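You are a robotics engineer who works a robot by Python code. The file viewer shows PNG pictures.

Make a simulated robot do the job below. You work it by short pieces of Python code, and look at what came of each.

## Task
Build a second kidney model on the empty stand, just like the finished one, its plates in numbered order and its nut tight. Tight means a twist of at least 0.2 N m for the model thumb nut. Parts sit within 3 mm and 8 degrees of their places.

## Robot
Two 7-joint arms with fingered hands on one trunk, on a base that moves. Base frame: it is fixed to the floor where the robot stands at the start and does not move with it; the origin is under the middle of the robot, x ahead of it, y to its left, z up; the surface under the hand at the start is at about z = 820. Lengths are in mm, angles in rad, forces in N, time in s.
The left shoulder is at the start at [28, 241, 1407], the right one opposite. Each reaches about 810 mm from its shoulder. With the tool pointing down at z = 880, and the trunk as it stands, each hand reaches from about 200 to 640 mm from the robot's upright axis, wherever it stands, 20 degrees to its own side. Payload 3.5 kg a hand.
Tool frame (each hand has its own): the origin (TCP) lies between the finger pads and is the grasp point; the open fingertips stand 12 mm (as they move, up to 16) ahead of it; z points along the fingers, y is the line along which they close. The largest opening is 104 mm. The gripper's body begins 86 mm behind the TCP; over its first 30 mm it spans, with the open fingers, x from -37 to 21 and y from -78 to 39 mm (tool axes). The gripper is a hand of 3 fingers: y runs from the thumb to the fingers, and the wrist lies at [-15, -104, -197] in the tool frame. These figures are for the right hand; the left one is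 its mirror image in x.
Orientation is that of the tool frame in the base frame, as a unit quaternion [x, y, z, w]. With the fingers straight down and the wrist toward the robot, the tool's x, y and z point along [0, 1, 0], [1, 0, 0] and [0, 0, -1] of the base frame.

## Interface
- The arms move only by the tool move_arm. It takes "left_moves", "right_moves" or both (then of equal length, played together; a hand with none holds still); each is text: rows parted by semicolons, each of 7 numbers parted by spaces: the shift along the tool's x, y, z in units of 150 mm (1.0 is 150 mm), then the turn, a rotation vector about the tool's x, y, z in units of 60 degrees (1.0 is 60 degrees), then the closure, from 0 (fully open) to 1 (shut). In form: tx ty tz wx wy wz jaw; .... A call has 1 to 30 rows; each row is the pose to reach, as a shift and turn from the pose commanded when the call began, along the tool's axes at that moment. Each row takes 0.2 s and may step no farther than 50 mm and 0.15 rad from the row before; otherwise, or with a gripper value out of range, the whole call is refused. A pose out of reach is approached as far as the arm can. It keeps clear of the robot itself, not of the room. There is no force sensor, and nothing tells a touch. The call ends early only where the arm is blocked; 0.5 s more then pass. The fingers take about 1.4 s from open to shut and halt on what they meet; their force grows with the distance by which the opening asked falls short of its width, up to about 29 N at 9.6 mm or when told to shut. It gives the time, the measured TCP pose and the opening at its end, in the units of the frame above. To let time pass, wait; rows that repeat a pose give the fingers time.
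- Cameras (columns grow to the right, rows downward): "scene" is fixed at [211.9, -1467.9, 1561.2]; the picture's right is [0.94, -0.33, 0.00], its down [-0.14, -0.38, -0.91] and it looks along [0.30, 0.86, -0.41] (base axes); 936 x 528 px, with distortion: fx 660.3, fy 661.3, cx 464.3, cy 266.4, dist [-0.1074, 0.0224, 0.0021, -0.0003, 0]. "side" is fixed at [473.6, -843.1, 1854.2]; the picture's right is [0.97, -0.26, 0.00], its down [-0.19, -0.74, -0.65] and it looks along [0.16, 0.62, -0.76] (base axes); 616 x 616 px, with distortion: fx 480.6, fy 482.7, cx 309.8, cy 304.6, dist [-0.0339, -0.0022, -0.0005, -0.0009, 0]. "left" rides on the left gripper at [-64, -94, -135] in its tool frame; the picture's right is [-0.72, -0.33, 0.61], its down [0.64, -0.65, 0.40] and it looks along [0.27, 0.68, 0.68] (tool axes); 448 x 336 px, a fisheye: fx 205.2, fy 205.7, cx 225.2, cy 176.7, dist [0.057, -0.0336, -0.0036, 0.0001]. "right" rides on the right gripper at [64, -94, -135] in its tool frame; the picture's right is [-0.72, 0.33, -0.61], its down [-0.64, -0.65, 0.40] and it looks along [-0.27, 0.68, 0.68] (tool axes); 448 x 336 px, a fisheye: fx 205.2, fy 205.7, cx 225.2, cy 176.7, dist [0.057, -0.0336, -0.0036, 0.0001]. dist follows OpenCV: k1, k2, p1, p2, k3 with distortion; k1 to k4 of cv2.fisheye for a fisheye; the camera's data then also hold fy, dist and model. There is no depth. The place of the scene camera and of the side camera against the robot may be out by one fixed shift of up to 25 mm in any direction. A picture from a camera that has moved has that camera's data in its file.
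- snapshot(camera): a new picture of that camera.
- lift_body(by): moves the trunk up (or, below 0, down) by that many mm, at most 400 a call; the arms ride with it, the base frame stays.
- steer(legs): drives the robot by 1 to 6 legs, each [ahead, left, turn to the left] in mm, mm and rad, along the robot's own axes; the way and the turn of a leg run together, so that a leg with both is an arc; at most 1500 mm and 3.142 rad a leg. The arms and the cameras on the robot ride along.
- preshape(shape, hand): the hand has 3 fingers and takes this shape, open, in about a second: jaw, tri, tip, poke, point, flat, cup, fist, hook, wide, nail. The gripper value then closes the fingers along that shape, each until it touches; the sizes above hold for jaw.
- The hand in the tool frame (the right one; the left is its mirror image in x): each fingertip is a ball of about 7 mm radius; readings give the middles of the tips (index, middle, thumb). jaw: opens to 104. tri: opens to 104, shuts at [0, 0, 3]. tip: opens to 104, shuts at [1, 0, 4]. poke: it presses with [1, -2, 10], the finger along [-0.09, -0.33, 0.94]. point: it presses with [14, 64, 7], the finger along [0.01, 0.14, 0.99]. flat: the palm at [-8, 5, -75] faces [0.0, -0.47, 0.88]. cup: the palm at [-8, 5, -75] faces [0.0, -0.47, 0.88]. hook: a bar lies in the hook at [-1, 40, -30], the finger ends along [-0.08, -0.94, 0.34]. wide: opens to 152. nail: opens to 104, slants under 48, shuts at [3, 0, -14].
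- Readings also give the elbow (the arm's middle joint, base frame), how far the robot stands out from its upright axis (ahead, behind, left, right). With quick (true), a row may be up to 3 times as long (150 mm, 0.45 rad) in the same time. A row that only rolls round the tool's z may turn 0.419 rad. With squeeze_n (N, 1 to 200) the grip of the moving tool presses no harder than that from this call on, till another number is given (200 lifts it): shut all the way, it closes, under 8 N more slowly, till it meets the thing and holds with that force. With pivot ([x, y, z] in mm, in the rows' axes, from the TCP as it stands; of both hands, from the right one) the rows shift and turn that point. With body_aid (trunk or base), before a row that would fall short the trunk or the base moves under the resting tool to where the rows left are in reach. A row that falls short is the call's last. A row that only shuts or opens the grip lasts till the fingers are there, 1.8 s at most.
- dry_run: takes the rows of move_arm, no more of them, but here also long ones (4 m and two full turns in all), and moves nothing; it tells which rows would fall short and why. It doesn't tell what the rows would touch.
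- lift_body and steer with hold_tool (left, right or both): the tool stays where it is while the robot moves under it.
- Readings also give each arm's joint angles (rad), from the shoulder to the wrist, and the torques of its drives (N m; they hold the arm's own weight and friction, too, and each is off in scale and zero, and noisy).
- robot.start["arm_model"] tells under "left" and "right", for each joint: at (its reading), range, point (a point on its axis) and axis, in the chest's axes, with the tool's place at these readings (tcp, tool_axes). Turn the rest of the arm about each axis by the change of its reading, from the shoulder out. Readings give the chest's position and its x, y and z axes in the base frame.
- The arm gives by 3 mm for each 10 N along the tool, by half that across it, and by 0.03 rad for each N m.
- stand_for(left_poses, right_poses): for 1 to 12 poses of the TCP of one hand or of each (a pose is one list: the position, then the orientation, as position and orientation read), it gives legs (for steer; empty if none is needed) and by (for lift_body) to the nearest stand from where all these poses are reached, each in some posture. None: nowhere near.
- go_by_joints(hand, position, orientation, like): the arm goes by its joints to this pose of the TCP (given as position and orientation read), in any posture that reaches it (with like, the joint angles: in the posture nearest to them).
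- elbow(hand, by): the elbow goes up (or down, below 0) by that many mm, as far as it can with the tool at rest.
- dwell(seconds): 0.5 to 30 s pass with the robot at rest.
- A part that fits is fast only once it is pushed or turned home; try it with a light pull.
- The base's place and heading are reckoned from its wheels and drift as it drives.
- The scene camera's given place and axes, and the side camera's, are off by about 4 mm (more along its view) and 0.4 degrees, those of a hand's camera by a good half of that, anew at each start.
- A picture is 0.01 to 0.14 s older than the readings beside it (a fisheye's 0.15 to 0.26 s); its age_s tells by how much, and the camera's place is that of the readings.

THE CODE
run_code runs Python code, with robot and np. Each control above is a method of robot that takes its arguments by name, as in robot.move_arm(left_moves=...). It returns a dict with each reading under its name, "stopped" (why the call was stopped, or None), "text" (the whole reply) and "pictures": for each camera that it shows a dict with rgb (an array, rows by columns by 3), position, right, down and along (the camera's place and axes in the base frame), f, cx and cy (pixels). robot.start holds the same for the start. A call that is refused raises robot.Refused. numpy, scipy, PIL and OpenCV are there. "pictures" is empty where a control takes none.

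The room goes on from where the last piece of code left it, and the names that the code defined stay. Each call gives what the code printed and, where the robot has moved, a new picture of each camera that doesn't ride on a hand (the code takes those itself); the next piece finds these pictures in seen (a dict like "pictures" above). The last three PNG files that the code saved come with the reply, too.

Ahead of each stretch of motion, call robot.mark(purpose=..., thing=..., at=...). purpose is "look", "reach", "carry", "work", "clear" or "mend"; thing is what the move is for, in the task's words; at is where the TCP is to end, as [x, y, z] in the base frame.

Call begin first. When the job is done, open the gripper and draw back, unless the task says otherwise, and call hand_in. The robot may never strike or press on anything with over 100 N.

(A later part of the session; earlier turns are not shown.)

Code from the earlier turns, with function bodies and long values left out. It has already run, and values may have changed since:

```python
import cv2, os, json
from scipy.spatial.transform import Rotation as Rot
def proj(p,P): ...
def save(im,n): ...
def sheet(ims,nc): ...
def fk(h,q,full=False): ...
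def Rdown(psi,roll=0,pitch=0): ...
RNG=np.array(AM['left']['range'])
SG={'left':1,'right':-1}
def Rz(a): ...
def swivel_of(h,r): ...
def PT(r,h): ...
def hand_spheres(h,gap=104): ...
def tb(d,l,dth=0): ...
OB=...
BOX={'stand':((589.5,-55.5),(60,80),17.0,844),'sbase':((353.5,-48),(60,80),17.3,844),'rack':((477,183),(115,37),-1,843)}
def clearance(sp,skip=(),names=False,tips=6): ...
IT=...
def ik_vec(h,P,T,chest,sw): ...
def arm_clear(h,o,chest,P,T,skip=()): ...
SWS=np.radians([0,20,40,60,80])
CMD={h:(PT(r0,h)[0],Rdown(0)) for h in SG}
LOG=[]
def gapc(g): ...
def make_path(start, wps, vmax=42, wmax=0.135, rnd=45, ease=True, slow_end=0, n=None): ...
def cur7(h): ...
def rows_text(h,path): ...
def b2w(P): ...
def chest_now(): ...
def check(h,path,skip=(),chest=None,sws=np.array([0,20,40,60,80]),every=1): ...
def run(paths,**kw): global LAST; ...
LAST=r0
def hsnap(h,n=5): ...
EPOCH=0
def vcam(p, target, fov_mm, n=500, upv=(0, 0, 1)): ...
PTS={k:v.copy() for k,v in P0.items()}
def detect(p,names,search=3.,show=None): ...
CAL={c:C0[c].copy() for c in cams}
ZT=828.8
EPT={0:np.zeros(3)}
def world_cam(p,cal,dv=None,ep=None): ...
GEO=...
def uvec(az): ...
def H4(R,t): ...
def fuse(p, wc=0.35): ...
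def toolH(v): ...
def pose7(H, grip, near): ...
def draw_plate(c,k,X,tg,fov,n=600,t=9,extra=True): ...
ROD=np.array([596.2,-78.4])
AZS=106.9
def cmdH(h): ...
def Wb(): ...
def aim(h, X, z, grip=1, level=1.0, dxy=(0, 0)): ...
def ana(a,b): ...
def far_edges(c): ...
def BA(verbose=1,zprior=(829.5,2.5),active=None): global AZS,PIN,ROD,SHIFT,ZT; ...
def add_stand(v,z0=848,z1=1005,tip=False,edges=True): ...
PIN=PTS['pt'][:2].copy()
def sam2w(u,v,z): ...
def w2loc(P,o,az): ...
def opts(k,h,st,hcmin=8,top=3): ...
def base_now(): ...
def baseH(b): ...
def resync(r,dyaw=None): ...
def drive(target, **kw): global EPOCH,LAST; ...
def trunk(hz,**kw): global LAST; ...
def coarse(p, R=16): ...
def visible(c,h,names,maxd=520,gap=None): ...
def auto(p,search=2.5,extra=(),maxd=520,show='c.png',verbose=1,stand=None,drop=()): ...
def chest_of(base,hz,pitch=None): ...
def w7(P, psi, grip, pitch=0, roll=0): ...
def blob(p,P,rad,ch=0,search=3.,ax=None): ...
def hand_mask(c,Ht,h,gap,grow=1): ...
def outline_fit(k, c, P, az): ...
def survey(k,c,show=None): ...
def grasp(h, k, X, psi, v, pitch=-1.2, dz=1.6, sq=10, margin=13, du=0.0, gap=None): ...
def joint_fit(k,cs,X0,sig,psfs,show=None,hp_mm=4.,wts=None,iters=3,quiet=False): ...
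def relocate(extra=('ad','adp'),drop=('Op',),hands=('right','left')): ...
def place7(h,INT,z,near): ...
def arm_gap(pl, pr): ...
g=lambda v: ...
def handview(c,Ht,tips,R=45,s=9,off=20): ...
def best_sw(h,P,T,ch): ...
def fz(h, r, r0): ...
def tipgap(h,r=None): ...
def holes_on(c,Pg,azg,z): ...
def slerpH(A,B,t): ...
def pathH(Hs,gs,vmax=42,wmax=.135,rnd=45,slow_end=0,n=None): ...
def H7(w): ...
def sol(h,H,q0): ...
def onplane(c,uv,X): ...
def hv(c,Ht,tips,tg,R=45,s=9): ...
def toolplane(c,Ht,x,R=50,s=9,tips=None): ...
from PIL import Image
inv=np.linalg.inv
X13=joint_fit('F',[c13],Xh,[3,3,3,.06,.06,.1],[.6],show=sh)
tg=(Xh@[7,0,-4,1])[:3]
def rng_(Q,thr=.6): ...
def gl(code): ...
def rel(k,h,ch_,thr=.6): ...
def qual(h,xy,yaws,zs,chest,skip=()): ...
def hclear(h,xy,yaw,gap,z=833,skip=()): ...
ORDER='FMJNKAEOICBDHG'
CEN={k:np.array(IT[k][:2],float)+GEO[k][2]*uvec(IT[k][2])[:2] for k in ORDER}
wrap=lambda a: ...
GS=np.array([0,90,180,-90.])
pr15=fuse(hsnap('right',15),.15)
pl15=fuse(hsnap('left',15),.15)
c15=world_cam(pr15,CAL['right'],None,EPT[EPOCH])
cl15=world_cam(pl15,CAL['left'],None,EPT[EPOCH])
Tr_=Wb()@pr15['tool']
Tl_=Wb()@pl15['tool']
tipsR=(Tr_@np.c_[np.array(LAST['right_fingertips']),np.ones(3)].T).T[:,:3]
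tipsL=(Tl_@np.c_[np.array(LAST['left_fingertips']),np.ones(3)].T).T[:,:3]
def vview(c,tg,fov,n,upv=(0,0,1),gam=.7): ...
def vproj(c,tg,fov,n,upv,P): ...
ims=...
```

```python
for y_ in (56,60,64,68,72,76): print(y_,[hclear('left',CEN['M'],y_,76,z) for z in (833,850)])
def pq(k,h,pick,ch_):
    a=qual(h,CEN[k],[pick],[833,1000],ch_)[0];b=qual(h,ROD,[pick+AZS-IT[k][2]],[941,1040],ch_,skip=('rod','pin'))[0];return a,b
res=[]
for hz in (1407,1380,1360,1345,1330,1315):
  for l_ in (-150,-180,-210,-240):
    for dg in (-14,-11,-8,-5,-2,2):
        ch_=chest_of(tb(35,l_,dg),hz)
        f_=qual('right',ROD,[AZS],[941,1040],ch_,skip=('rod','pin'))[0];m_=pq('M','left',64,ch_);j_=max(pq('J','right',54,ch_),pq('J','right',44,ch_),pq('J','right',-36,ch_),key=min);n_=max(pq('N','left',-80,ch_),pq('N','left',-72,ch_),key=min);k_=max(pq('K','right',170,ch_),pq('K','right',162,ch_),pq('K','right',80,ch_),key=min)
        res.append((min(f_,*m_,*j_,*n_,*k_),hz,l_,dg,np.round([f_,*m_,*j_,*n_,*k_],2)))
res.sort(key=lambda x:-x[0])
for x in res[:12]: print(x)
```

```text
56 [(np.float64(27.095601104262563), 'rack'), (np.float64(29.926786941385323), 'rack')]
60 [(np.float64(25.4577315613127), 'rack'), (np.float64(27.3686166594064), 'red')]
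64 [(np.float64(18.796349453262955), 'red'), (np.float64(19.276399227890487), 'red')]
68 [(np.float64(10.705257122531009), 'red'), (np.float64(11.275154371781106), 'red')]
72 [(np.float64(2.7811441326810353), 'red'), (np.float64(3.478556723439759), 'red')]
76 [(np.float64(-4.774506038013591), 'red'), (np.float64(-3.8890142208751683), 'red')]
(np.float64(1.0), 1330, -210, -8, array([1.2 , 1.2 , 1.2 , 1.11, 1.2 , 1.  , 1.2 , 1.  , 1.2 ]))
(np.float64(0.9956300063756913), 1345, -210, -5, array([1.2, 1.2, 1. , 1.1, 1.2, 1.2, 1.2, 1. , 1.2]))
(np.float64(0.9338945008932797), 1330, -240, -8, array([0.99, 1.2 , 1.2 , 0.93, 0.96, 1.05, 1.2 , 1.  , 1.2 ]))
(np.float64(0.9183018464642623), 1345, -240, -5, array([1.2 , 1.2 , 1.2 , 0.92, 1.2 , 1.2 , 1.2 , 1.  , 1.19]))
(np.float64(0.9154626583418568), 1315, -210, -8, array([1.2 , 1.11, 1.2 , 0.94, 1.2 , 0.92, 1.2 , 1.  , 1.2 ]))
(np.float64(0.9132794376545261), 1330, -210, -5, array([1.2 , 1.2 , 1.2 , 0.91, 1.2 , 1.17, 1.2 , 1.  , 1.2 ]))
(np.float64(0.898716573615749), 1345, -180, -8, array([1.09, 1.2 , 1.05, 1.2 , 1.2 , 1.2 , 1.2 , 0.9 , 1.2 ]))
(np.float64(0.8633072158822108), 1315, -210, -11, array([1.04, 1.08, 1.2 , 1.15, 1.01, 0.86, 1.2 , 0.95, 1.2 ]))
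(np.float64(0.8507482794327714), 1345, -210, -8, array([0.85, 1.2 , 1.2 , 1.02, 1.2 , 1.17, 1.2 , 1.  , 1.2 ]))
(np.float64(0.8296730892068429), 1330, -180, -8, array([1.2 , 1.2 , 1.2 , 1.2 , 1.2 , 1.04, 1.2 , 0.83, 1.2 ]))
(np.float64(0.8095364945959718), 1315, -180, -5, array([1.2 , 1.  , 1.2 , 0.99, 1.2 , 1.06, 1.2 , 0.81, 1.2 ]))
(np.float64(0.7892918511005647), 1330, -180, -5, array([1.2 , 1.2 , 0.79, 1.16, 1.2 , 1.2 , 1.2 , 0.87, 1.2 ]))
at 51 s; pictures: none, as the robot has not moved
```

```python
print(RNG)
ST1=(35,-210,-7,1335);chN=chest_of(tb(*ST1[:3]),ST1[3])
X15=joint_fit('F',[c15],X13,[1.5,1.5,1.5,.04,.04,.05],[.6]);INF=inv(Tr_)@X15;print(INF)
Hf=H4(Rz(np.radians(AZS)),[*ROD,1050])@inv(INF);print(pose7(Hf,1,100))
o=ik_vec('right',Hf[None,:3,3],Hf[None,:3,:3],chN,SWS);print(o['q'].round(2),o['mar'],o['d'])
Hm=H4(Rdown(64),[*CEN['M'],1030]);o=ik_vec('left',Hm[None,:3,3],Hm[None,:3,:3],chN,SWS);print(o['q'].round(2),o['mar'],o['d'])
print(LAST['right_joint angles'],LAST['left_joint angles'])
```

```text
[[-1.152  2.967]
 [-0.401  2.566]
 [-2.566  2.566]
 [ 0.035  2.513]
 [-2.862  2.862]
 [-2.007  2.007]
 [-3.002  3.002]]
shift [-0.62  0.33  0.52] +- [0.36 0.25 0.53] turn [0.39 0.17 0.23] +- [0.42 0.38 0.23] rms [(1223, 1.22)]
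[[ 0.009  1.    -0.002 -0.708]
 [ 1.    -0.009  0.009 -9.725]
 [ 0.009 -0.002 -1.    -4.004]
 [ 0.     0.     0.     1.   ]]
[ 592.794  -70.659 1046.085  107.272   -0.087   -0.524    1.   ]
[[[ 0.9  -0.24 -0.19  1.1   0.64 -1.77 -1.18]
  [ 0.96 -0.08 -0.48  1.1   0.95 -1.64 -1.05]
  [ 1.06  0.06 -0.78  1.1   1.24 -1.47 -0.96]
  [ 1.21  0.17 -1.1   1.1   1.53 -1.28 -0.93]
  [ 1.38  0.22 -1.44  1.1   1.83 -1.1  -0.95]]] [[0.16  0.324 0.465 0.568 0.62 ]] [525.241]
[[[ 0.25  0.09  0.32  2.18 -0.34 -1.81  0.42]
  [ 0.18  0.37  0.16  2.18 -0.1  -1.88  0.74]
  [ 0.15  0.67 -0.02  2.18  0.14 -1.88  1.08]
  [ 0.21  0.97 -0.24  2.18  0.37 -1.8   1.4 ]
  [ 0.5   1.24 -0.69  2.18  0.56 -1.65  1.68]]] [[0.193 0.123 0.13  0.211 0.338]] [320.971]
[0.48, 0.119, -0.26, 1.114, 1.792, -1.408, 1.133] [0.096, 0.215, -0.436, 2.028, 0.485, -0.569, 0.637]
at 51 s; pictures: none, as the robot has not moved
```

```python
def chH(ch): return H4(ch[1],ch[0])
def fkH(h,q): P,T=fk(h,q);return chH(chest_now())@H4(T,P)
def jway(h,Ha,qa,Hb,qb,n=10):
    # poses along the straight way in joint space, with the ends put right
    Ea=inv(fkH(h,qa))@Ha;Eb=inv(fkH(h,qb))@Hb
    return [fkH(h,qa+(qb-qa)*t)@slerpH(Ea,Eb,t) for t in np.linspace(0,1,n+1)]
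def ikq(h,H,sw=20,ch=None):
    o=ik_vec(h,H[None,:3,3],H[None,:3,:3],ch or chest_now(),np.radians([sw]));return o['q'][0,0],o['mar'][0,0]
# poses that the drive and the trunk's lowering carry to the wanted places (hands go straight down as the trunk bows)
Bn=Wb()@baseH(base_now());Bt=baseH(tb(*ST1[:3]));dzT=LAST['chest position'][2]-ST1[3]
def before(Hw): H=inv(Wb())@Bn@inv(Bt)@Hw;H=H.copy();H[2,3]+=dzT;return H
Hf0=before(H4(Rdown(AZS),Hf[:3,3]));Hm0=before(H4(Rdown(55),[400,300,1030]))
print(pose7(Hf0,1,90),pose7(Hm0,1,60))
qr=np.array(LAST['right_joint angles']);ql=np.array(LAST['left_joint angles'])
qr1,m1=ikq('right',Hf0,20);ql1,m2=ikq('left',Hm0,15);print(qr1,m1,ql1,m2)
Hl1=cmdH('left')@H4(np.eye(3),[0,0,-50]);Hr1=cmdH('right')@H4(np.eye(3),[0,0,-15])
wl=jway('left',Hl1,ikq('left',Hl1,swivel_of('left',LAST))[0],Hm0,ql1);wr=jway('right',Hr1,ikq('right',Hr1,15)[0],Hf0,qr1)
pr_=pathH([cmdH('right')]+wr,[1]*12,rnd=20);pl_=pathH([cmdH('left')]+wl,[gapc(55)]*2+list(np.linspace(gapc(55),gapc(76),10)),rnd=25,n=len(pr_)+2)
o_=cur7('left');o_[6]=gapc(55);pl_=np.vstack([[o_]*3,pl_]);pr_=np.vstack([[cur7('right')]*(len(pl_)-len(pr_)),pr_]);print(len(pl_),len(pr_))
for a_,b_ in zip(pl_,pr_):
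    A_=np.c_[a_[:3]+hand_spheres('left',55)[:,:3]@Rdown(*a_[3:6]).T];B_=b_[:3]+hand_spheres('right',48)[:,:3]@Rdown(*b_[3:6]).T
    g_=(np.linalg.norm(A_[:,None]-B_[None],axis=-1)-hand_spheres('left')[:,3][:,None]-hand_spheres('right')[:,3][None]).min()
    print(a_.round(0),b_.round(0),int(g_),int(clearance(np.c_[B_,hand_spheres('right')[:,3]])),int(clearance(np.c_[A_,hand_spheres('right')[:,3]])),ikq('right',H7(b_),20)[1].round(2),ikq('left',H7(a_),20)[1].round(2))
```

```text
[ 589.929 -146.703 1116.685   92.721    0.       0.       1.   ] [ 499.915  261.286 1100.6     39.961    0.       0.       1.   ]
[ 0.981 -0.099 -0.484  0.982  0.953 -1.612 -1.098] 0.3029213217121238 [ 0.128  0.299  0.279  2.183 -0.052 -1.798  0.497] 0.20960575533327863
29 29
[ 541. -163. 1160.  -33.  -49.  -41.    0.] [ 539. -172. 1147.  -93.   23.  127.    1.] 22 119 151 0.56 0.49
[ 541. -163. 1160.  -33.  -49.  -41.    0.] [ 539. -172. 1147.  -93.   23.  127.    1.] 22 119 151 0.56 0.49
[ 541. -163. 1160.  -33.  -49.  -41.    0.] [ 539. -172. 1147.  -93.   23.  127.    1.] 22 119 151 0.56 0.49
[ 539. -156. 1164.  -33.  -49.  -41.    0.] [ 539. -172. 1147.  -93.   23.  127.    1.] 24 119 157 0.56 0.47
[ 536. -144. 1172.  -33.  -49.  -41.    0.] [ 539. -172. 1147.  -93.   23.  127.    1.] 31 119 165 0.56 0.42
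[ 532. -125. 1179.  -32.  -48.  -40.    0.] [ 541. -182. 1140.  -93.   24.  127.    1.] 54 121 175 0.56 0.37
[ 536. -107. 1176.  -29.  -46.  -37.    0.] [ 538. -177. 1139.  -91.   29.  125.    1.] 59 118 169 0.56 0.35
[ 543.  -92. 1168.  -25.  -44.  -34.    0.] [ 535. -168. 1139.  -88.   36.  122.    1.] 57 114 159 0.55 0.35
[ 549.  -76. 1160.  -21.  -41.  -31.    0.] [ 532. -161. 1138.  -84.   43.  119.    1.] 59 110 150 0.54 0.35
[ 554.  -60. 1152.  -17.  -39.  -28.    0.] [ 529. -155. 1137.  -78.   50.  114.    1.] 62 107 143 0.53 0.35
[ 559.  -43. 1145.  -14.  -36.  -26.    0.] [ 527. -149. 1135.  -71.   56.  108.    1.] 70 105 139 0.52 0.34
[ 563.  -25. 1139.  -11.  -33.  -24.    0.] [ 525. -144. 1132.  -61.   61.   99.    1.] 80 104 137 0.51 0.34
[ 566.   -7. 1133.   -7.  -31.  -22.    0.] [ 523. -140. 1130.  -48.   66.   87.    1.] 92 103 138 0.5 0.34
[ 568.   12. 1127.   -4.  -29.  -20.    0.] [ 522. -136. 1127.  -30.   69.   70.    1.] 106 103 142 0.48 0.34
[ 570.   31. 1122.   -1.  -26.  -18.    0.] [ 522. -133. 1124.   -8.   70.   51.    1.] 120 104 147 0.47 0.34
[ 570.   51. 1118.    2.  -24.  -16.    0.] [ 523. -131. 1121.   12.   68.   32.    1.] 136 105 155 0.46 0.34
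[ 569.   70. 1114.    5.  -21.  -14.    0.] [ 524. -130. 1118.   28.   64.   19.    1.] 152 105 151 0.45 0.34
[ 568.   90. 1110.    9.  -19.  -13.    0.] [ 526. -129. 1115.   39.   59.    9.    1.] 169 102 137 0.44 0.34
[ 565.  109. 1107.   12.  -17.  -11.    0.] [ 529. -129. 1112.   48.   53.    3.    1.] 186 100 124 0.42 0.34
[ 562.  129. 1105.   15.  -15.  -10.    0.] [ 533. -130. 1110.   55.   47.   -1.    1.] 200 98 113 0.41 0.33
[ 557.  147. 1103.   18.  -13.   -8.    0.] [ 538. -131. 1108.   61.   41.   -4.    1.] 203 96 106 0.4 0.33
[ 551.  166. 1102.   21.  -11.   -7.    0.] [ 544. -132. 1107.   66.   35.   -5.    1.] 206 95 102 0.38 0.33
[ 545.  184. 1101.   24.   -9.   -6.    0.] [ 550. -134. 1107.   71.   29.   -6.    1.] 211 94 101 0.37 0.33
[ 537.  201. 1100.   27.   -7.   -4.    0.] [ 557. -137. 1107.   75.   22.   -6.    1.] 217 95 98 0.36 0.33
[ 529.  217. 1100.   31.   -5.   -3.    0.] [ 564. -139. 1108.   79.   16.   -5.    1.] 223 96 98 0.34 0.33
[ 519.  233. 1100.   34.   -3.   -2.    0.] [ 573. -141. 1110.   84.   11.   -4.    1.] 229 97 100 0.33 0.3
[ 510.  248. 1100.   37.   -2.   -1.    0.] [ 581. -144. 1113.   88.    5.   -2.    1.] 238 101 105 0.32 0.25
[ 503.  257. 1100.   39.   -1.   -0.    0.] [ 587. -146. 1116.   91.    2.   -1.    1.] 244 103 109 0.31 0.22
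[ 500.  261. 1101.   40.   -0.    0.    0.] [ 590. -147. 1117.   93.    0.    0.    1.] 247 104 111 0.3 0.21
at 51 s; pictures: none, as the robot has not moved
```

```python
print(robot.dry_run(left_moves=rows_text('left',pl_),right_moves=rows_text('right',pr_))['text'])
robot.mark(purpose='mend',thing='plate 2',at=[float(v) for v in pr_[-1,:3]])
r=run({'left':pl_,'right':pr_})
print(tipgap('right'))
pr16=fuse(hsnap('right'));c16=world_cam(pr16,CAL['right'],None,EPT[EPOCH]);T16=Wb()@pr16['tool']
X16=joint_fit('F',[c16],T16@INF,[1.5,1.5,1.5,.05,.05,.05],[.6]);print(inv(T16)@X16)
save(sheet([draw_plate(c16,'F',X16,T16[:3,3],110,600,extra=False),cv2.resize(pr16['rgb'],(800,600))[:,100:700]],2),'a.png')
```

```text
every row is in reach
left fingertips at the last pose, as now bent (base frame): [[516.0, 269.0, 1095.0], [506.0, 281.0, 1095.0], [478.0, 243.0, 1096.0]]
right fingertips at the last pose, as now bent (base frame): [[583.0, -116.0, 1114.0], [600.0, -117.0, 1115.0], [591.0, -178.0, 1115.0]]
t58.2 left pos [ 499.   261.3 1099.8] err [-0.9  0.  -0.8] rot err [-0.15 -0.31 -0.27] gap 76.7 swivel 42 q [0.03, 0.69, 0.09, 2.19, 0.23, -1.74, 0.93] tips [[-7.4, 44.5, 4.3], [10.7, 44.8, 4.2], [0.4, -44.5, 3.3]]
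t58.2 right pos [ 590.4 -145.9 1119. ] err [0.5 0.8 2.3] rot err [ 0.23 -0.22  0.03] gap 44.4 swivel 38 q [1.06, 0.02, -0.76, 0.99, 1.22, -1.48, -1.02] tips [[6.4, 28.6, 3.6], [-10.6, 26.2, 3.8], [-0.2, -33.3, 2.8]]
46.7
shift [-0.28  0.17  1.32] +- [0.36 0.26 0.54] turn [0.97 0.04 0.6 ] +- [0.41 0.37 0.22] rms [(1135, 0.82)]
[[ 0.019  1.    -0.018 -0.546]
 [ 1.    -0.019  0.01  -9.994]
 [ 0.01  -0.019 -1.    -5.322]
 [ 0.     0.     0.     1.   ]]
at 58 s; pictures: scene, side, a.png
```

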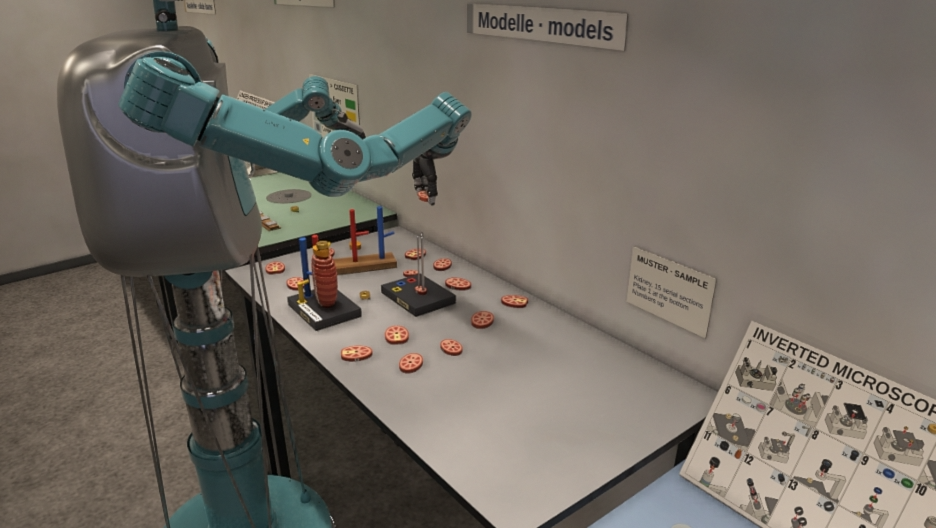

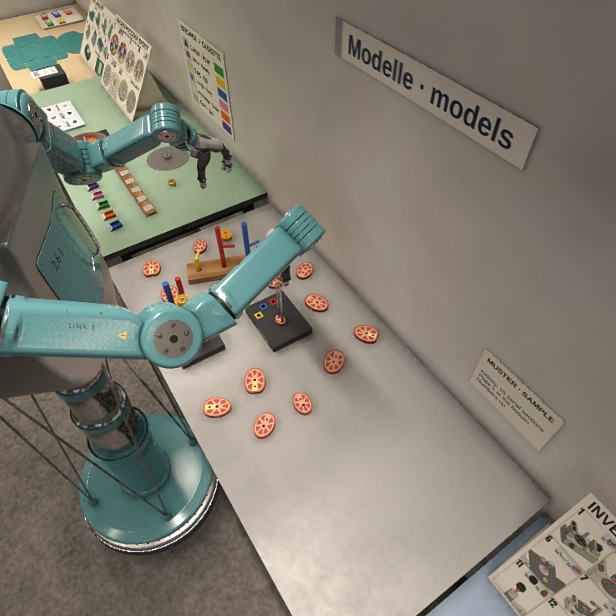

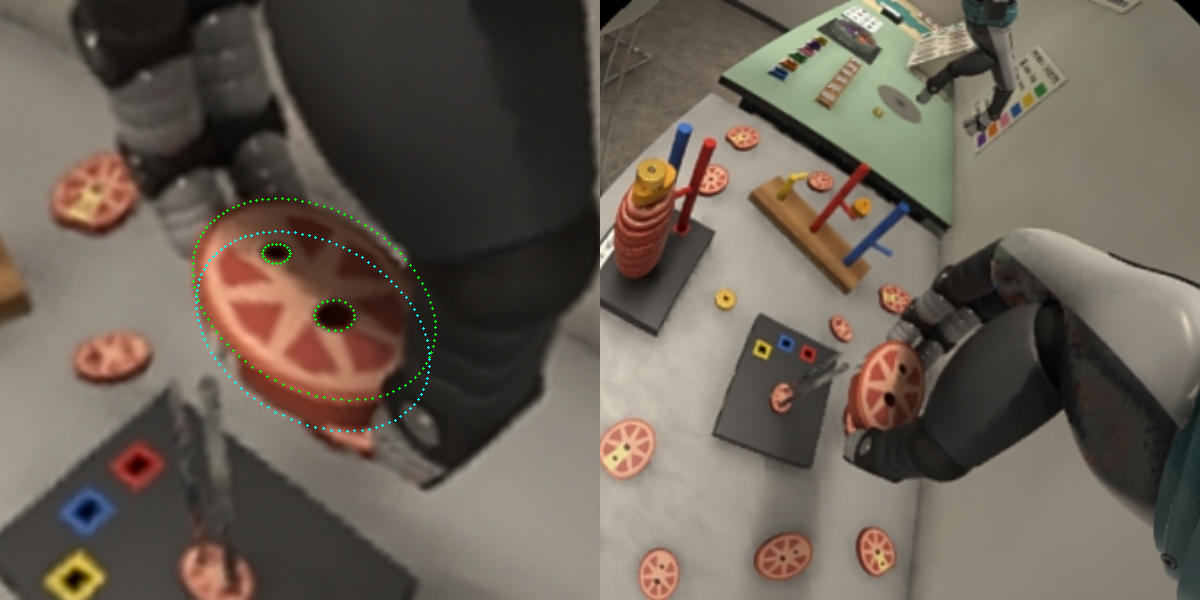

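```python
robot.mark(purpose='carry',thing='plate 2',at=[float(v) for v in Hf[:3,3]])
r=drive(np.array(tb(*ST1[:3])))
print(tipgap('right'))
r=trunk(ST1[3]);print(tipgap('right'))
pr17=fuse(hsnap('right'));pl17=fuse(hsnap('left'))
Image.fromarray(np.hstack([cv2.resize(p_['rgb'],None,fx=2,fy=2,interpolation=cv2.INTER_CUBIC) for p_ in(pl17,pr17)])).save('a.png')
```

```text
leg [ 12.3 -54.9] 0.262 base [96.7, -184.7, 0.199] target [  98.839 -188.562    0.195] None
t59.6 left pos [ 395.7  303.9 1098.8] err [0. 0. 0.] rot err [ 0.01 -0.36 -0.18] gap 76.7 swivel 42 q [0.03, 0.69, 0.08, 2.19, 0.23, -1.74, 0.93] tips [[-7.4, 44.5, 4.3], [10.7, 44.8, 4.2], [0.4, -44.5, 3.3]]
t59.6 right pos [ 590.5  -65.2 1119.1] err [0. 0. 0.] rot err [ 0.36 -0.06 -0.06] gap 44.4 swivel 38 q [1.06, 0.02, -0.76, 0.99, 1.22, -1.48, -1.02] tips [[6.4, 28.6, 3.6], [-10.6, 26.2, 3.8], [-0.2, -33.3, 2.8]]
46.7
chest [114.1, -184.4, 1335.7] [0.9797, 0.1946, -0.0471] None
t61.0 left pos [ 394.8  303.8 1029.4] err [-0.9 -0.1  0.9] rot err [-0.03 -0.47 -0.04] gap 76.7 swivel 26 q [0.07, 0.46, 0.22, 2.22, 0.08, -1.79, 0.68] tips [[-7.4, 44.5, 4.3], [10.7, 44.8, 4.2], [0.4, -44.5, 3.3]]
t61.0 right pos [ 591.1  -64.2 1049.5] err [0.6 1.  0.7] rot err [ 0.49 -0.16 -0.06] gap 44.4 swivel 30 q [1.02, -0.02, -0.64, 1.06, 1.1, -1.55, -1.01] tips [[6.4, 28.6, 3.6], [-10.6, 26.2, 3.8], [-0.2, -33.3, 2.8]]
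46.7
at 61 s; pictures: scene, side, a.png
```

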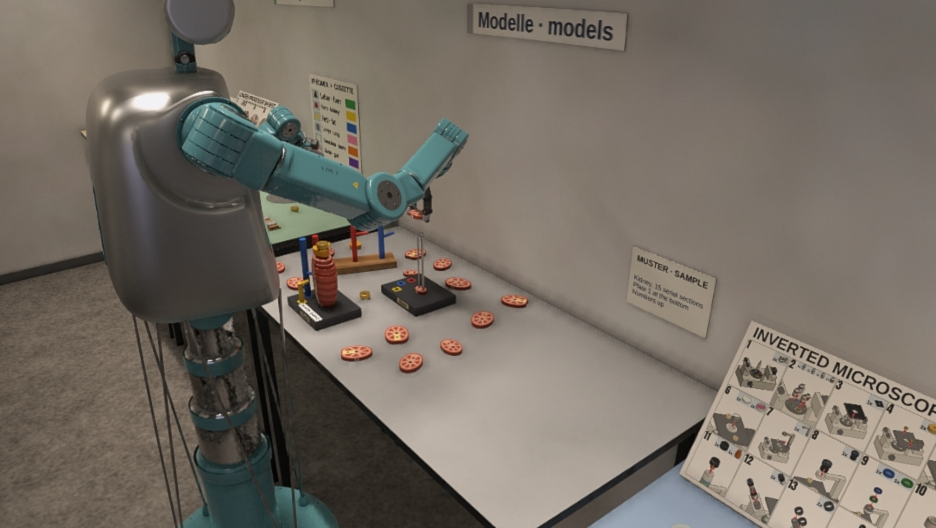

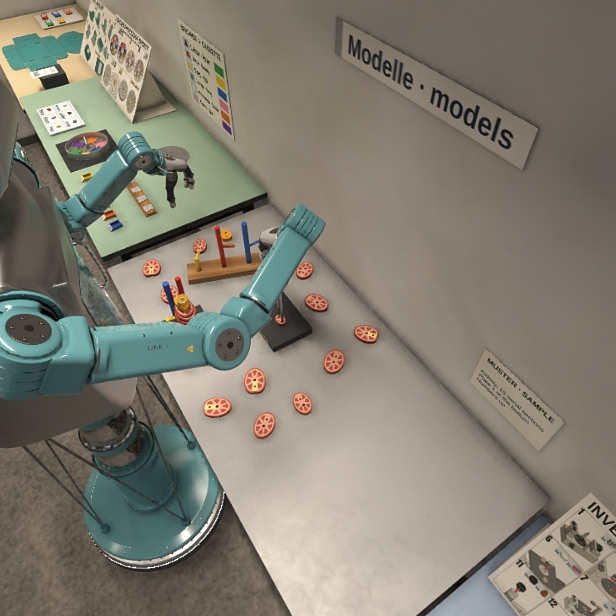

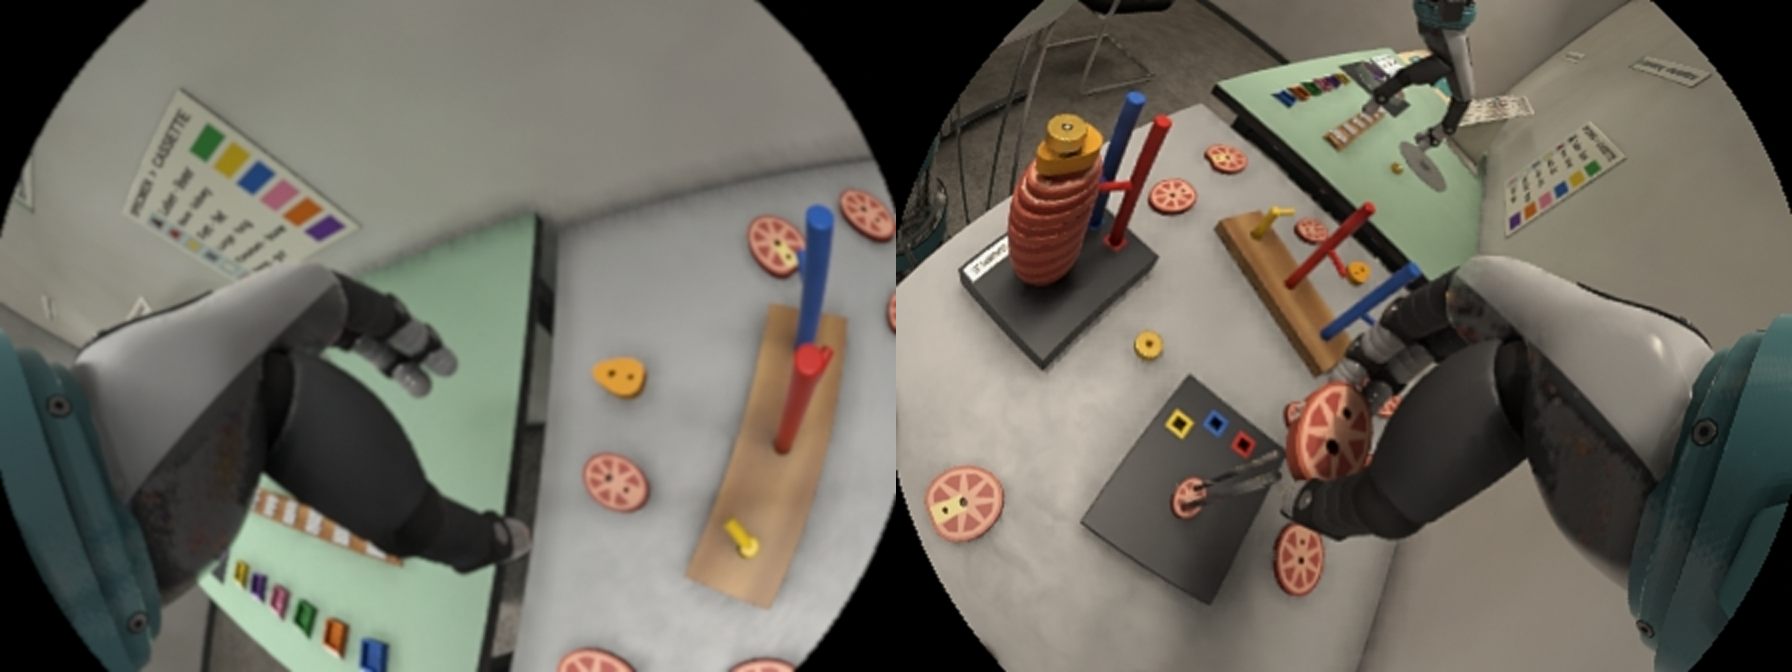

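```python
def hidden(c,k,X,pad=5):
    a,b,o_=GEO[k][0]/2+pad,GEO[k][1]/2+pad,GEO[k][2];t=np.linspace(0,6.28,40)
    P=np.vstack([np.c_[o_+a*np.cos(t),b*np.sin(t),np.full(40,z),np.ones(40)] for z in(0,-(14 if k=='ad' else 9))])@X.T
    hull=cv2.convexHull(proj(c,P[:,:3]).astype(np.float32))
    return [n for n,p_ in PTS.items() if cv2.pointPolygonTest(hull,tuple(float(x) for x in proj(c,p_)),False)>0]
INF=inv(T16)@X16
c17=world_cam(pr17,CAL['right'],None,EPT[EPOCH]);hid=hidden(c17,'F',Wb()@pr17['tool']@INF);print(hid)
vs=relocate(drop=['Op']+hid)
```

```text
['D', 'Dp', 'G', 'Gp', 'cBL']
right coarse [1. 1.] 0.09
left coarse [3. 0.] 0.19
ZT 829.57+-0.61 rms 0.49 rod [ 596.66  -79.51 1004.81] az 107.8 sp 18.02 stand z 844.19 cal {'l': [2.4, -1.7, 4.4], 'r': [0.1, 0.6, 0.2]}
26 right dv [-0.32  0.02 -1.26] [-0.04  0.02  0.06] n 5 0 0 rms 0.85 {}
27 left dv [ 0.32 -0.02  0.25] [-0.02 -0.1   0.03] n 5 0 0 rms 0.26 {}
epochs {2: ([0.8, -2.0], 0.04), 3: ([1.0, -1.0], -0.18)}
at 61 s; pictures: r.png, l.png
```

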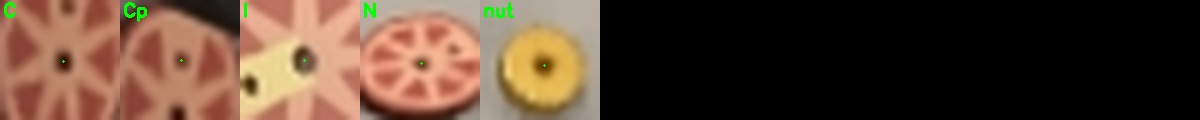

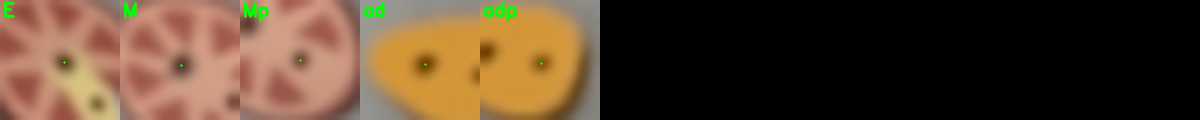

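```python
v=vs['right'];sh=[]
v['obs'].update(detect(v['c'],['ys','bs','rs','Ip'],2.5,sh));add_stand(v,z0=862,z1=1000,tip=False);BA(2)
def stand_show(v,k=None,X=None,fov=110,n=700,z=1000):
    c=v['c'];tgt=np.r_[(ROD+PIN)/2,z];im=(draw_plate(c,k,X,tgt,fov,n,extra=False) if k else vcam(c,tgt,fov,n)).copy()
    for xy,zt_,rad in((ROD,PTS['rt'][2],3),(PIN,PTS['pt'][2],1.9)):
        uv,s=vproj(c,tgt,fov,n,(0,0,1),np.array([[*xy,z_] for z_ in np.arange(zt_,850,-6.)]))
        cv2.circle(im,tuple(int(x) for x in uv[0]),int(rad*s[0]),(255,255,0),1)
        for u_,s1 in zip(uv[1:],s[1:]):
            for sg in(-1,1): cv2.circle(im,(int(u_[0]+sg*rad*s1),int(u_[1])),1,(255,255,0),-1)
    return im
def held(k,v,IN,sig=(1.5,1.5,1.5,.05,.05,.05),psf=None):
    T=toolH(v);X=joint_fit(k,[v['c']],T@IN,list(sig),[psf or (.6 if v['cam']=='right' else .9)]);IN=inv(T)@X
    rv=Rot.from_matrix(X[:3,:3]@Rz(np.radians(AZS)).T).as_rotvec()
    print('in hand',IN[:3,3].round(2),'tilt in hand',np.degrees(IN[:2,2]).round(1),'| hole - rod',(X[:2,3]-ROD).round(2),'z top %.1f'%X[2,3],'turn',np.degrees(rv).round(2),'tool-cmd',(T[:3,3]-b2w(CMD[v['cam']][0])).round(2))
    return X,IN
X17,INF2=held('F',v,INF)
save(sheet([stand_show(v,'F',X17,130,700,1015),vcam(v['c'],np.r_[(ROD+PIN)/2,1015],130,700)],2),'a.png')
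```

```text
ZT 829.62+-0.60 rms 0.49 rod [ 596.68  -79.53 1004.8 ] az 107.8 sp 18.04 stand z 844.30 cal {'l': [2.4, -1.7, 4.3], 'r': [-0.0, 0.7, 0.3]}
26 right dv [-0.31 -0.   -1.89] [-0.02  0.01  0.05] n 9 8 9 rms 0.60 {}
27 left dv [ 0.31 -0.    0.25] [-0.02 -0.1   0.04] n 5 0 0 rms 0.27 {}
epochs {2: ([0.8, -1.9], 0.04), 3: ([0.9, -0.8], -0.2)}
shift [ 0.63 -0.04 -0.39] +- [0.36 0.27 0.53] turn [-0.1   0.12 -0.02] +- [0.41 0.37 0.22] rms [(1131, 0.83)]
in hand [-0.57 -9.36 -4.93] tilt in hand [-0.9  0.7] | hole - rod [-2.2   2.67] z top 1052.3 turn [-0.69  0.59  0.95] tool-cmd [-0.08 -0.05 -1.42]
at 61 s; pictures: a.png
```

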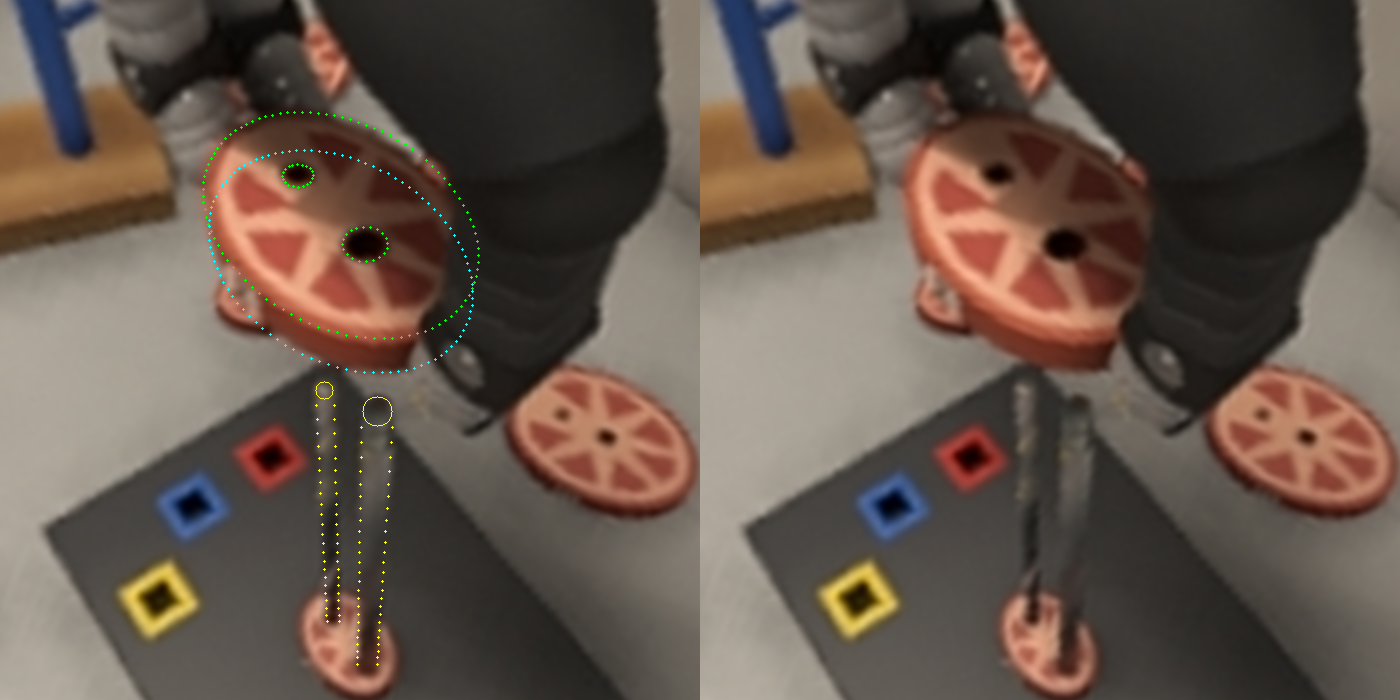

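```python
RT=PTS['rt'][2]+2.75;ZS=PTS['ys'][2];ZTAB=ZT-9
OB['rod']=((*ROD,844),(*ROD,1004),4);OB['pin']=((*PIN,844),(*PIN,989),3)
w_=aim('right',X17,RT+9+4);print(w_)
w2_=w_.copy();w2_[2]=941
check('right',make_path(w_,[w2_]),skip=('rod','pin'),every=3)
robot.mark(purpose='carry',thing='plate 2',at=[float(x) for x in w2_[:3]])
r=run({'right':make_path(cur7('right'),[w_],slow_end=2,n=3)})
def look(h,k,IN,z0,z1=None,show=True,socks=('ys','bs','rs')):
    p=fuse(hsnap(h));c=world_cam(p,CAL[h],None,EPT[EPOCH]);X=Wb()@p['tool']@IN;hid=hidden(c,k,X)
    if z1 is None:
        # highest point of the rods that the held part leaves in view
        z1=RT-3
        for z_ in np.arange(RT-3,z0,-2.):
            PTS['_a']=np.r_[ROD,z_];PTS['_b']=np.r_[PIN,z_];q=hidden(c,k,X,2);z1=z_
            if '_a' not in q: break
        PTS.pop('_a',0);PTS.pop('_b',0)
    v=auto(p,extra=socks,drop=['Op']+hid,stand=dict(z0=z0,z1=z1-2,tip=False),show='b.png',maxd=480)
    X,IN=held(k,v,IN)
    if show: save(sheet([stand_show(v,k,X,130,700,1000),vcam(v['c'],np.r_[(ROD+PIN)/2,1000],130,700)],2),'a.png')
    return v,X,IN
v18,X18,INF3=look('right','F',INF2,862)
```

```text
[ 592.89   -67.763 1017.143  106.939   -0.77    -0.482    1.   ]
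0 [593, -68, 1003, 107] d537 hand 146 stand mar [0.17, 0.32, 0.45, 0.54, 0.58] arm [199, 232, 235, 233, 230] torso 162
3 [593, -68, 941, 107] d555 hand 85 stand mar [0.17, 0.3, 0.4, 0.47, 0.5] arm [197, 216, 233, 234, 231] torso 143
t62.1 right pos [ 592.9  -67.9 1015.5] err [ 0.  -0.1 -1.6] rot err [ 0.13 -0.21  0.19] gap 43.6 swivel 30 q [0.96, -0.01, -0.64, 1.04, 1.08, -1.48, -1.06] tips [[6.4, 28.6, 3.6], [-10.6, 26.2, 3.8], [-0.2, -33.3, 2.8]]
ZT 829.62+-0.60 rms 0.50 rod [ 596.83  -79.52 1004.8 ] az 107.9 sp 18.06 stand z 844.33 cal {'l': [2.4, -1.7, 4.3], 'r': [0.1, 0.6, 0.3]}
28 right dv [-0.44  0.34  0.2 ] [0.06 0.03 0.01] n 6 8 10 rms 0.67 {}
epochs {2: ([0.9, -1.9], 0.04), 3: ([0.7, -0.5], -0.21)}
shift [ 0.29  0.37 -0.08] +- [0.36 0.27 0.53] turn [-2.07  0.75 -0.02] +- [0.42 0.38 0.22] rms [(1150, 0.83)]
in hand [-0.19 -9.08 -4.85] tilt in hand [1.1 1.4] | hole - rod [-1.03  0.57] z top 1020.9 turn [-0.19 -2.18 -0.02] tool-cmd [-0.3   0.19 -1.02]
at 62 s; pictures: scene, side, b.png, a.png
```

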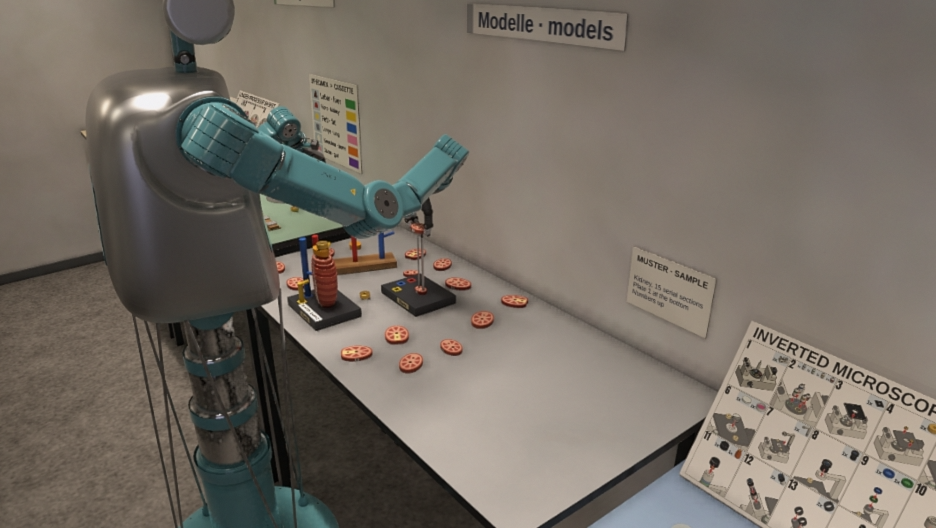

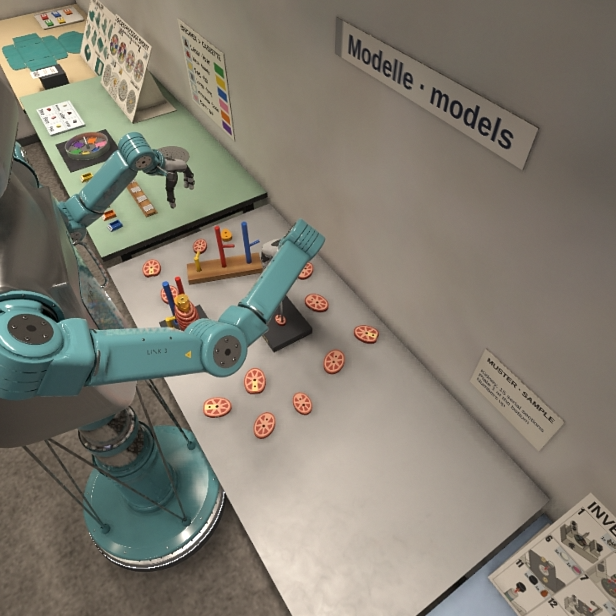

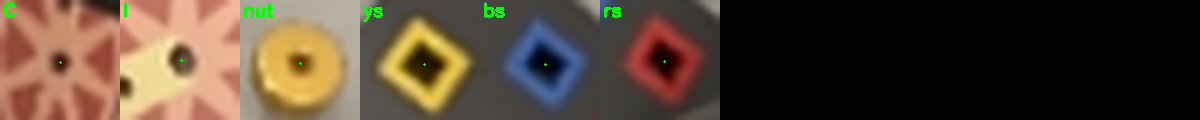

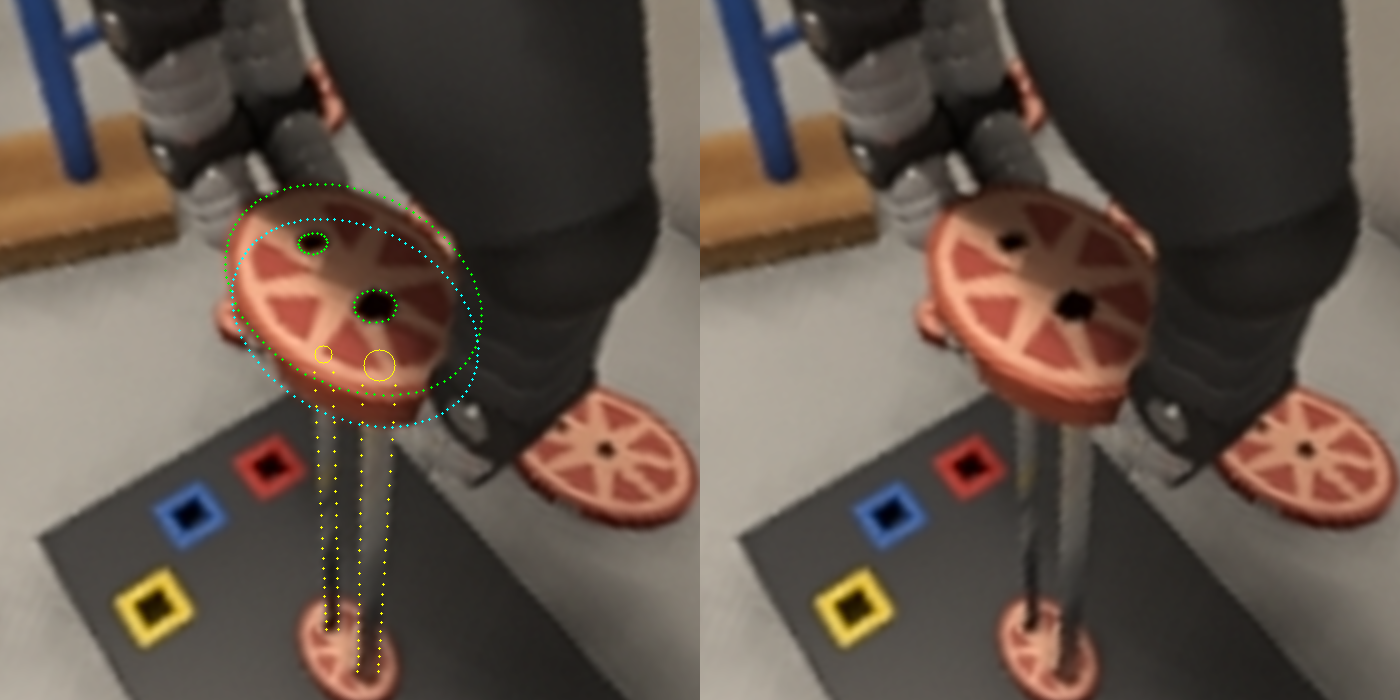

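```python
r0=LAST
w1_=aim('right',X18,RT+9+1.5,level=.5);w2_=aim('right',X18,RT-3,level=.5)
pth=np.array([w1_+(w2_-w1_)*t for t in(0,.25,.6,1)]);print(pth)
r=run({'right':pth});print(fz('right',r,r0),tipgap('right'))
v19,X19,INF4=look('right','F',INF3,862)
```

```text
[[ 593.851  -68.322 1014.378  106.954    0.247   -0.889    1.   ]
 [ 593.851  -68.322 1011.003  106.954    0.247   -0.889    1.   ]
 [ 593.851  -68.322 1006.278  106.954    0.247   -0.889    1.   ]
 [ 593.851  -68.322 1000.878  106.954    0.247   -0.889    1.   ]]
t63.2 right pos [593.9 -67.5 999.7] err [ 0.   0.8 -1.2] rot err [ 0.47 -0.31  0.07] gap 43.6 swivel 29 q [0.96, -0.02, -0.64, 0.97, 1.09, -1.46, -1.11] tips [[6.4, 28.6, 3.6], [-10.6, 26.2, 3.8], [-0.2, -33.3, 2.8]]
[-0.  -0.5  1. ] 46.7
ZT 829.51+-0.60 rms 0.50 rod [ 596.95  -79.55 1004.76] az 107.9 sp 18.05 stand z 844.21 cal {'l': [2.5, -1.7, 4.4], 'r': [0.2, 0.5, 0.3]}
29 right dv [0.01 0.47 1.84] [ 0.1  -0.05  0.06] n 6 7 8 rms 0.66 {'I': [-0.6, 0.1]}
epochs {2: ([1.0, -1.9], 0.04), 3: ([0.8, -0.7], -0.17)}
shift [-0.5   0.3   0.96] +- [0.39 0.26 0.56] turn [0.31 0.03 0.12] +- [0.43 0.39 0.22] rms [(1134, 1.22)]
in hand [ 0.12 -9.56 -5.81] tilt in hand [0.8 1.4] | hole - rod [0.71 0.25] z top 1007.9 turn [ 0.03 -0.96  0.23] tool-cmd [0.47 0.78 1.38]
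at 63 s; pictures: scene, side, b.png, a.png
```

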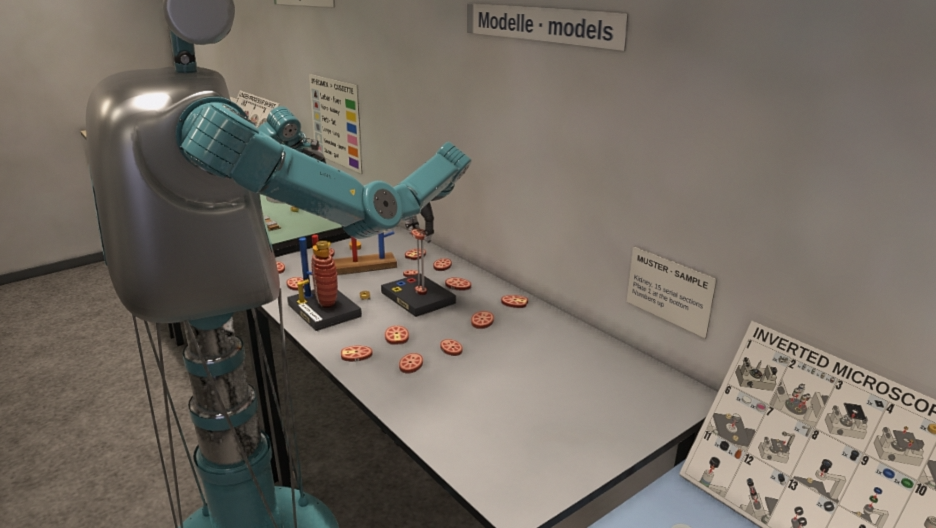

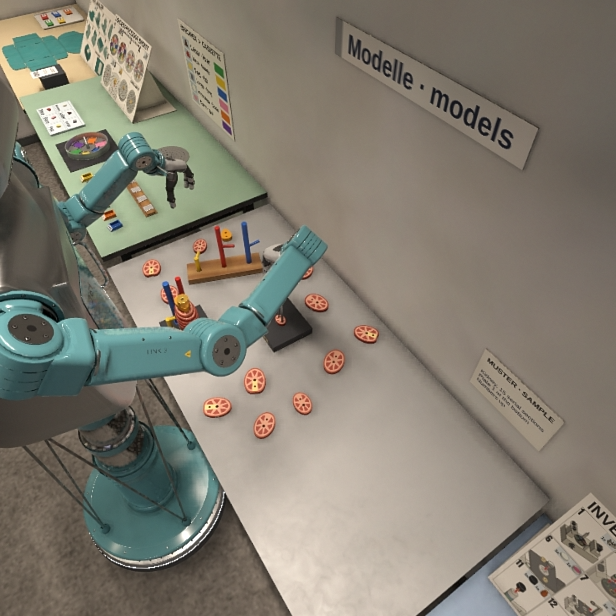

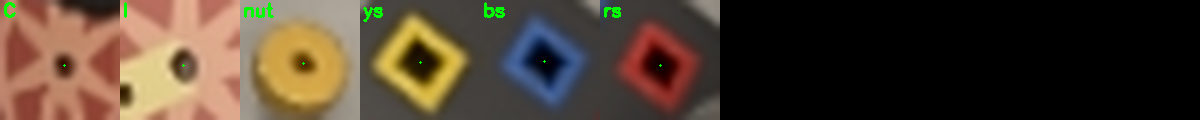

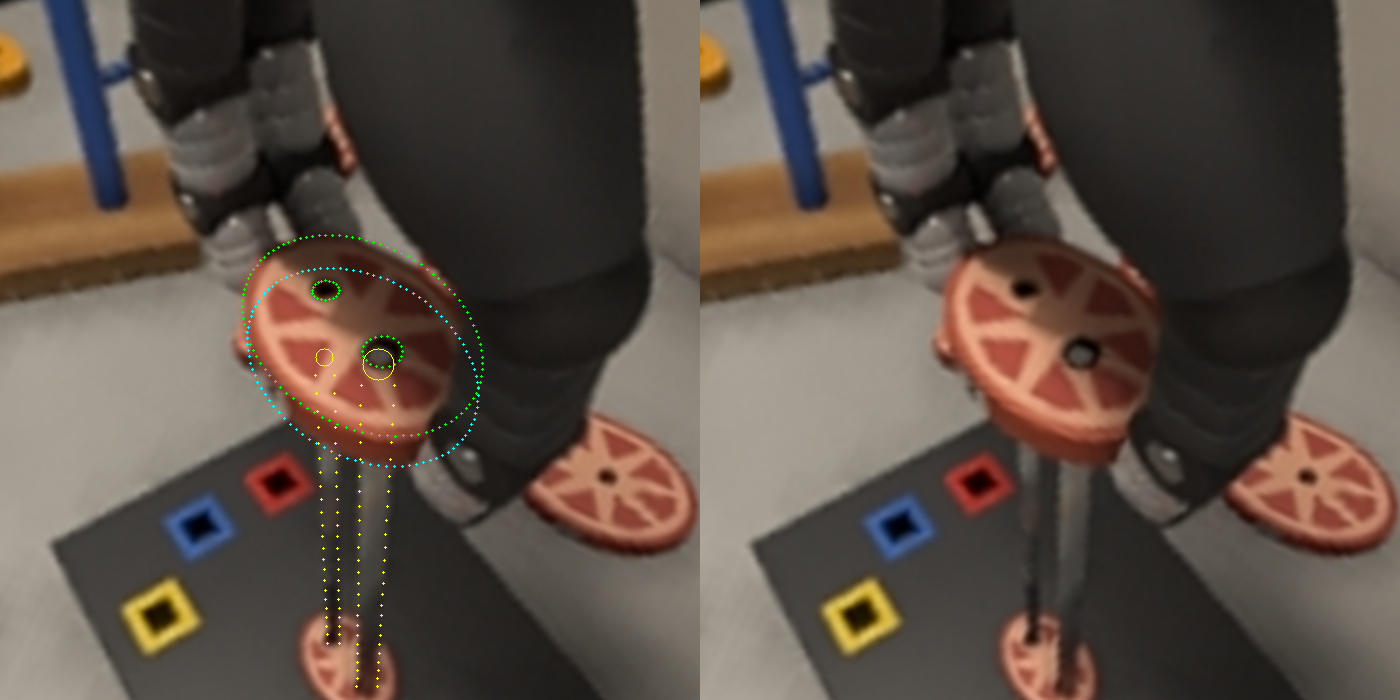

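```python
r0=LAST
w1_=aim('right',X19,1000,level=.3,dxy=(X19[:2,3]-ROD)*.5);w0_=cur7('right')
zs=[996,991.5,987,981,970,955,945,941];pth=np.array([np.r_[w1_[:2],z_,w1_[3:]] for z_ in zs]);print(w0_,pth[0])
r=run({'right':pth});print(fz('right',r,r0),tipgap('right'))
p20=fuse(hsnap('right'));c20=world_cam(p20,CAL['right'],None,EPT[EPOCH]);T20=Wb()@p20['tool']
save(sheet([draw_plate(c20,'F',T20@INF4,T20[:3,3],130,700,extra=False),vcam(c20,T20[:3,3],130,700)],2),'a.png')
```

```text
[ 593.851  -68.322 1000.878  106.954    0.247   -0.889    1.   ] [593.498 -68.436 996.    106.72    0.526  -0.965   1.   ]
t65.2 right pos [594.7 -67.5 939.8] err [ 1.2  0.9 -1.2] rot err [ 0.16 -0.06 -0.15] gap 43.5 swivel 37 q [0.97, -0.02, -0.78, 0.77, 1.21, -1.28, -1.23] tips [[6.4, 28.6, 3.6], [-10.9, 26.2, 3.0], [-0.2, -33.3, 2.8]]
[-0.5  0.7 -0.6] 46.7
at 65 s; pictures: scene, side, a.png
```

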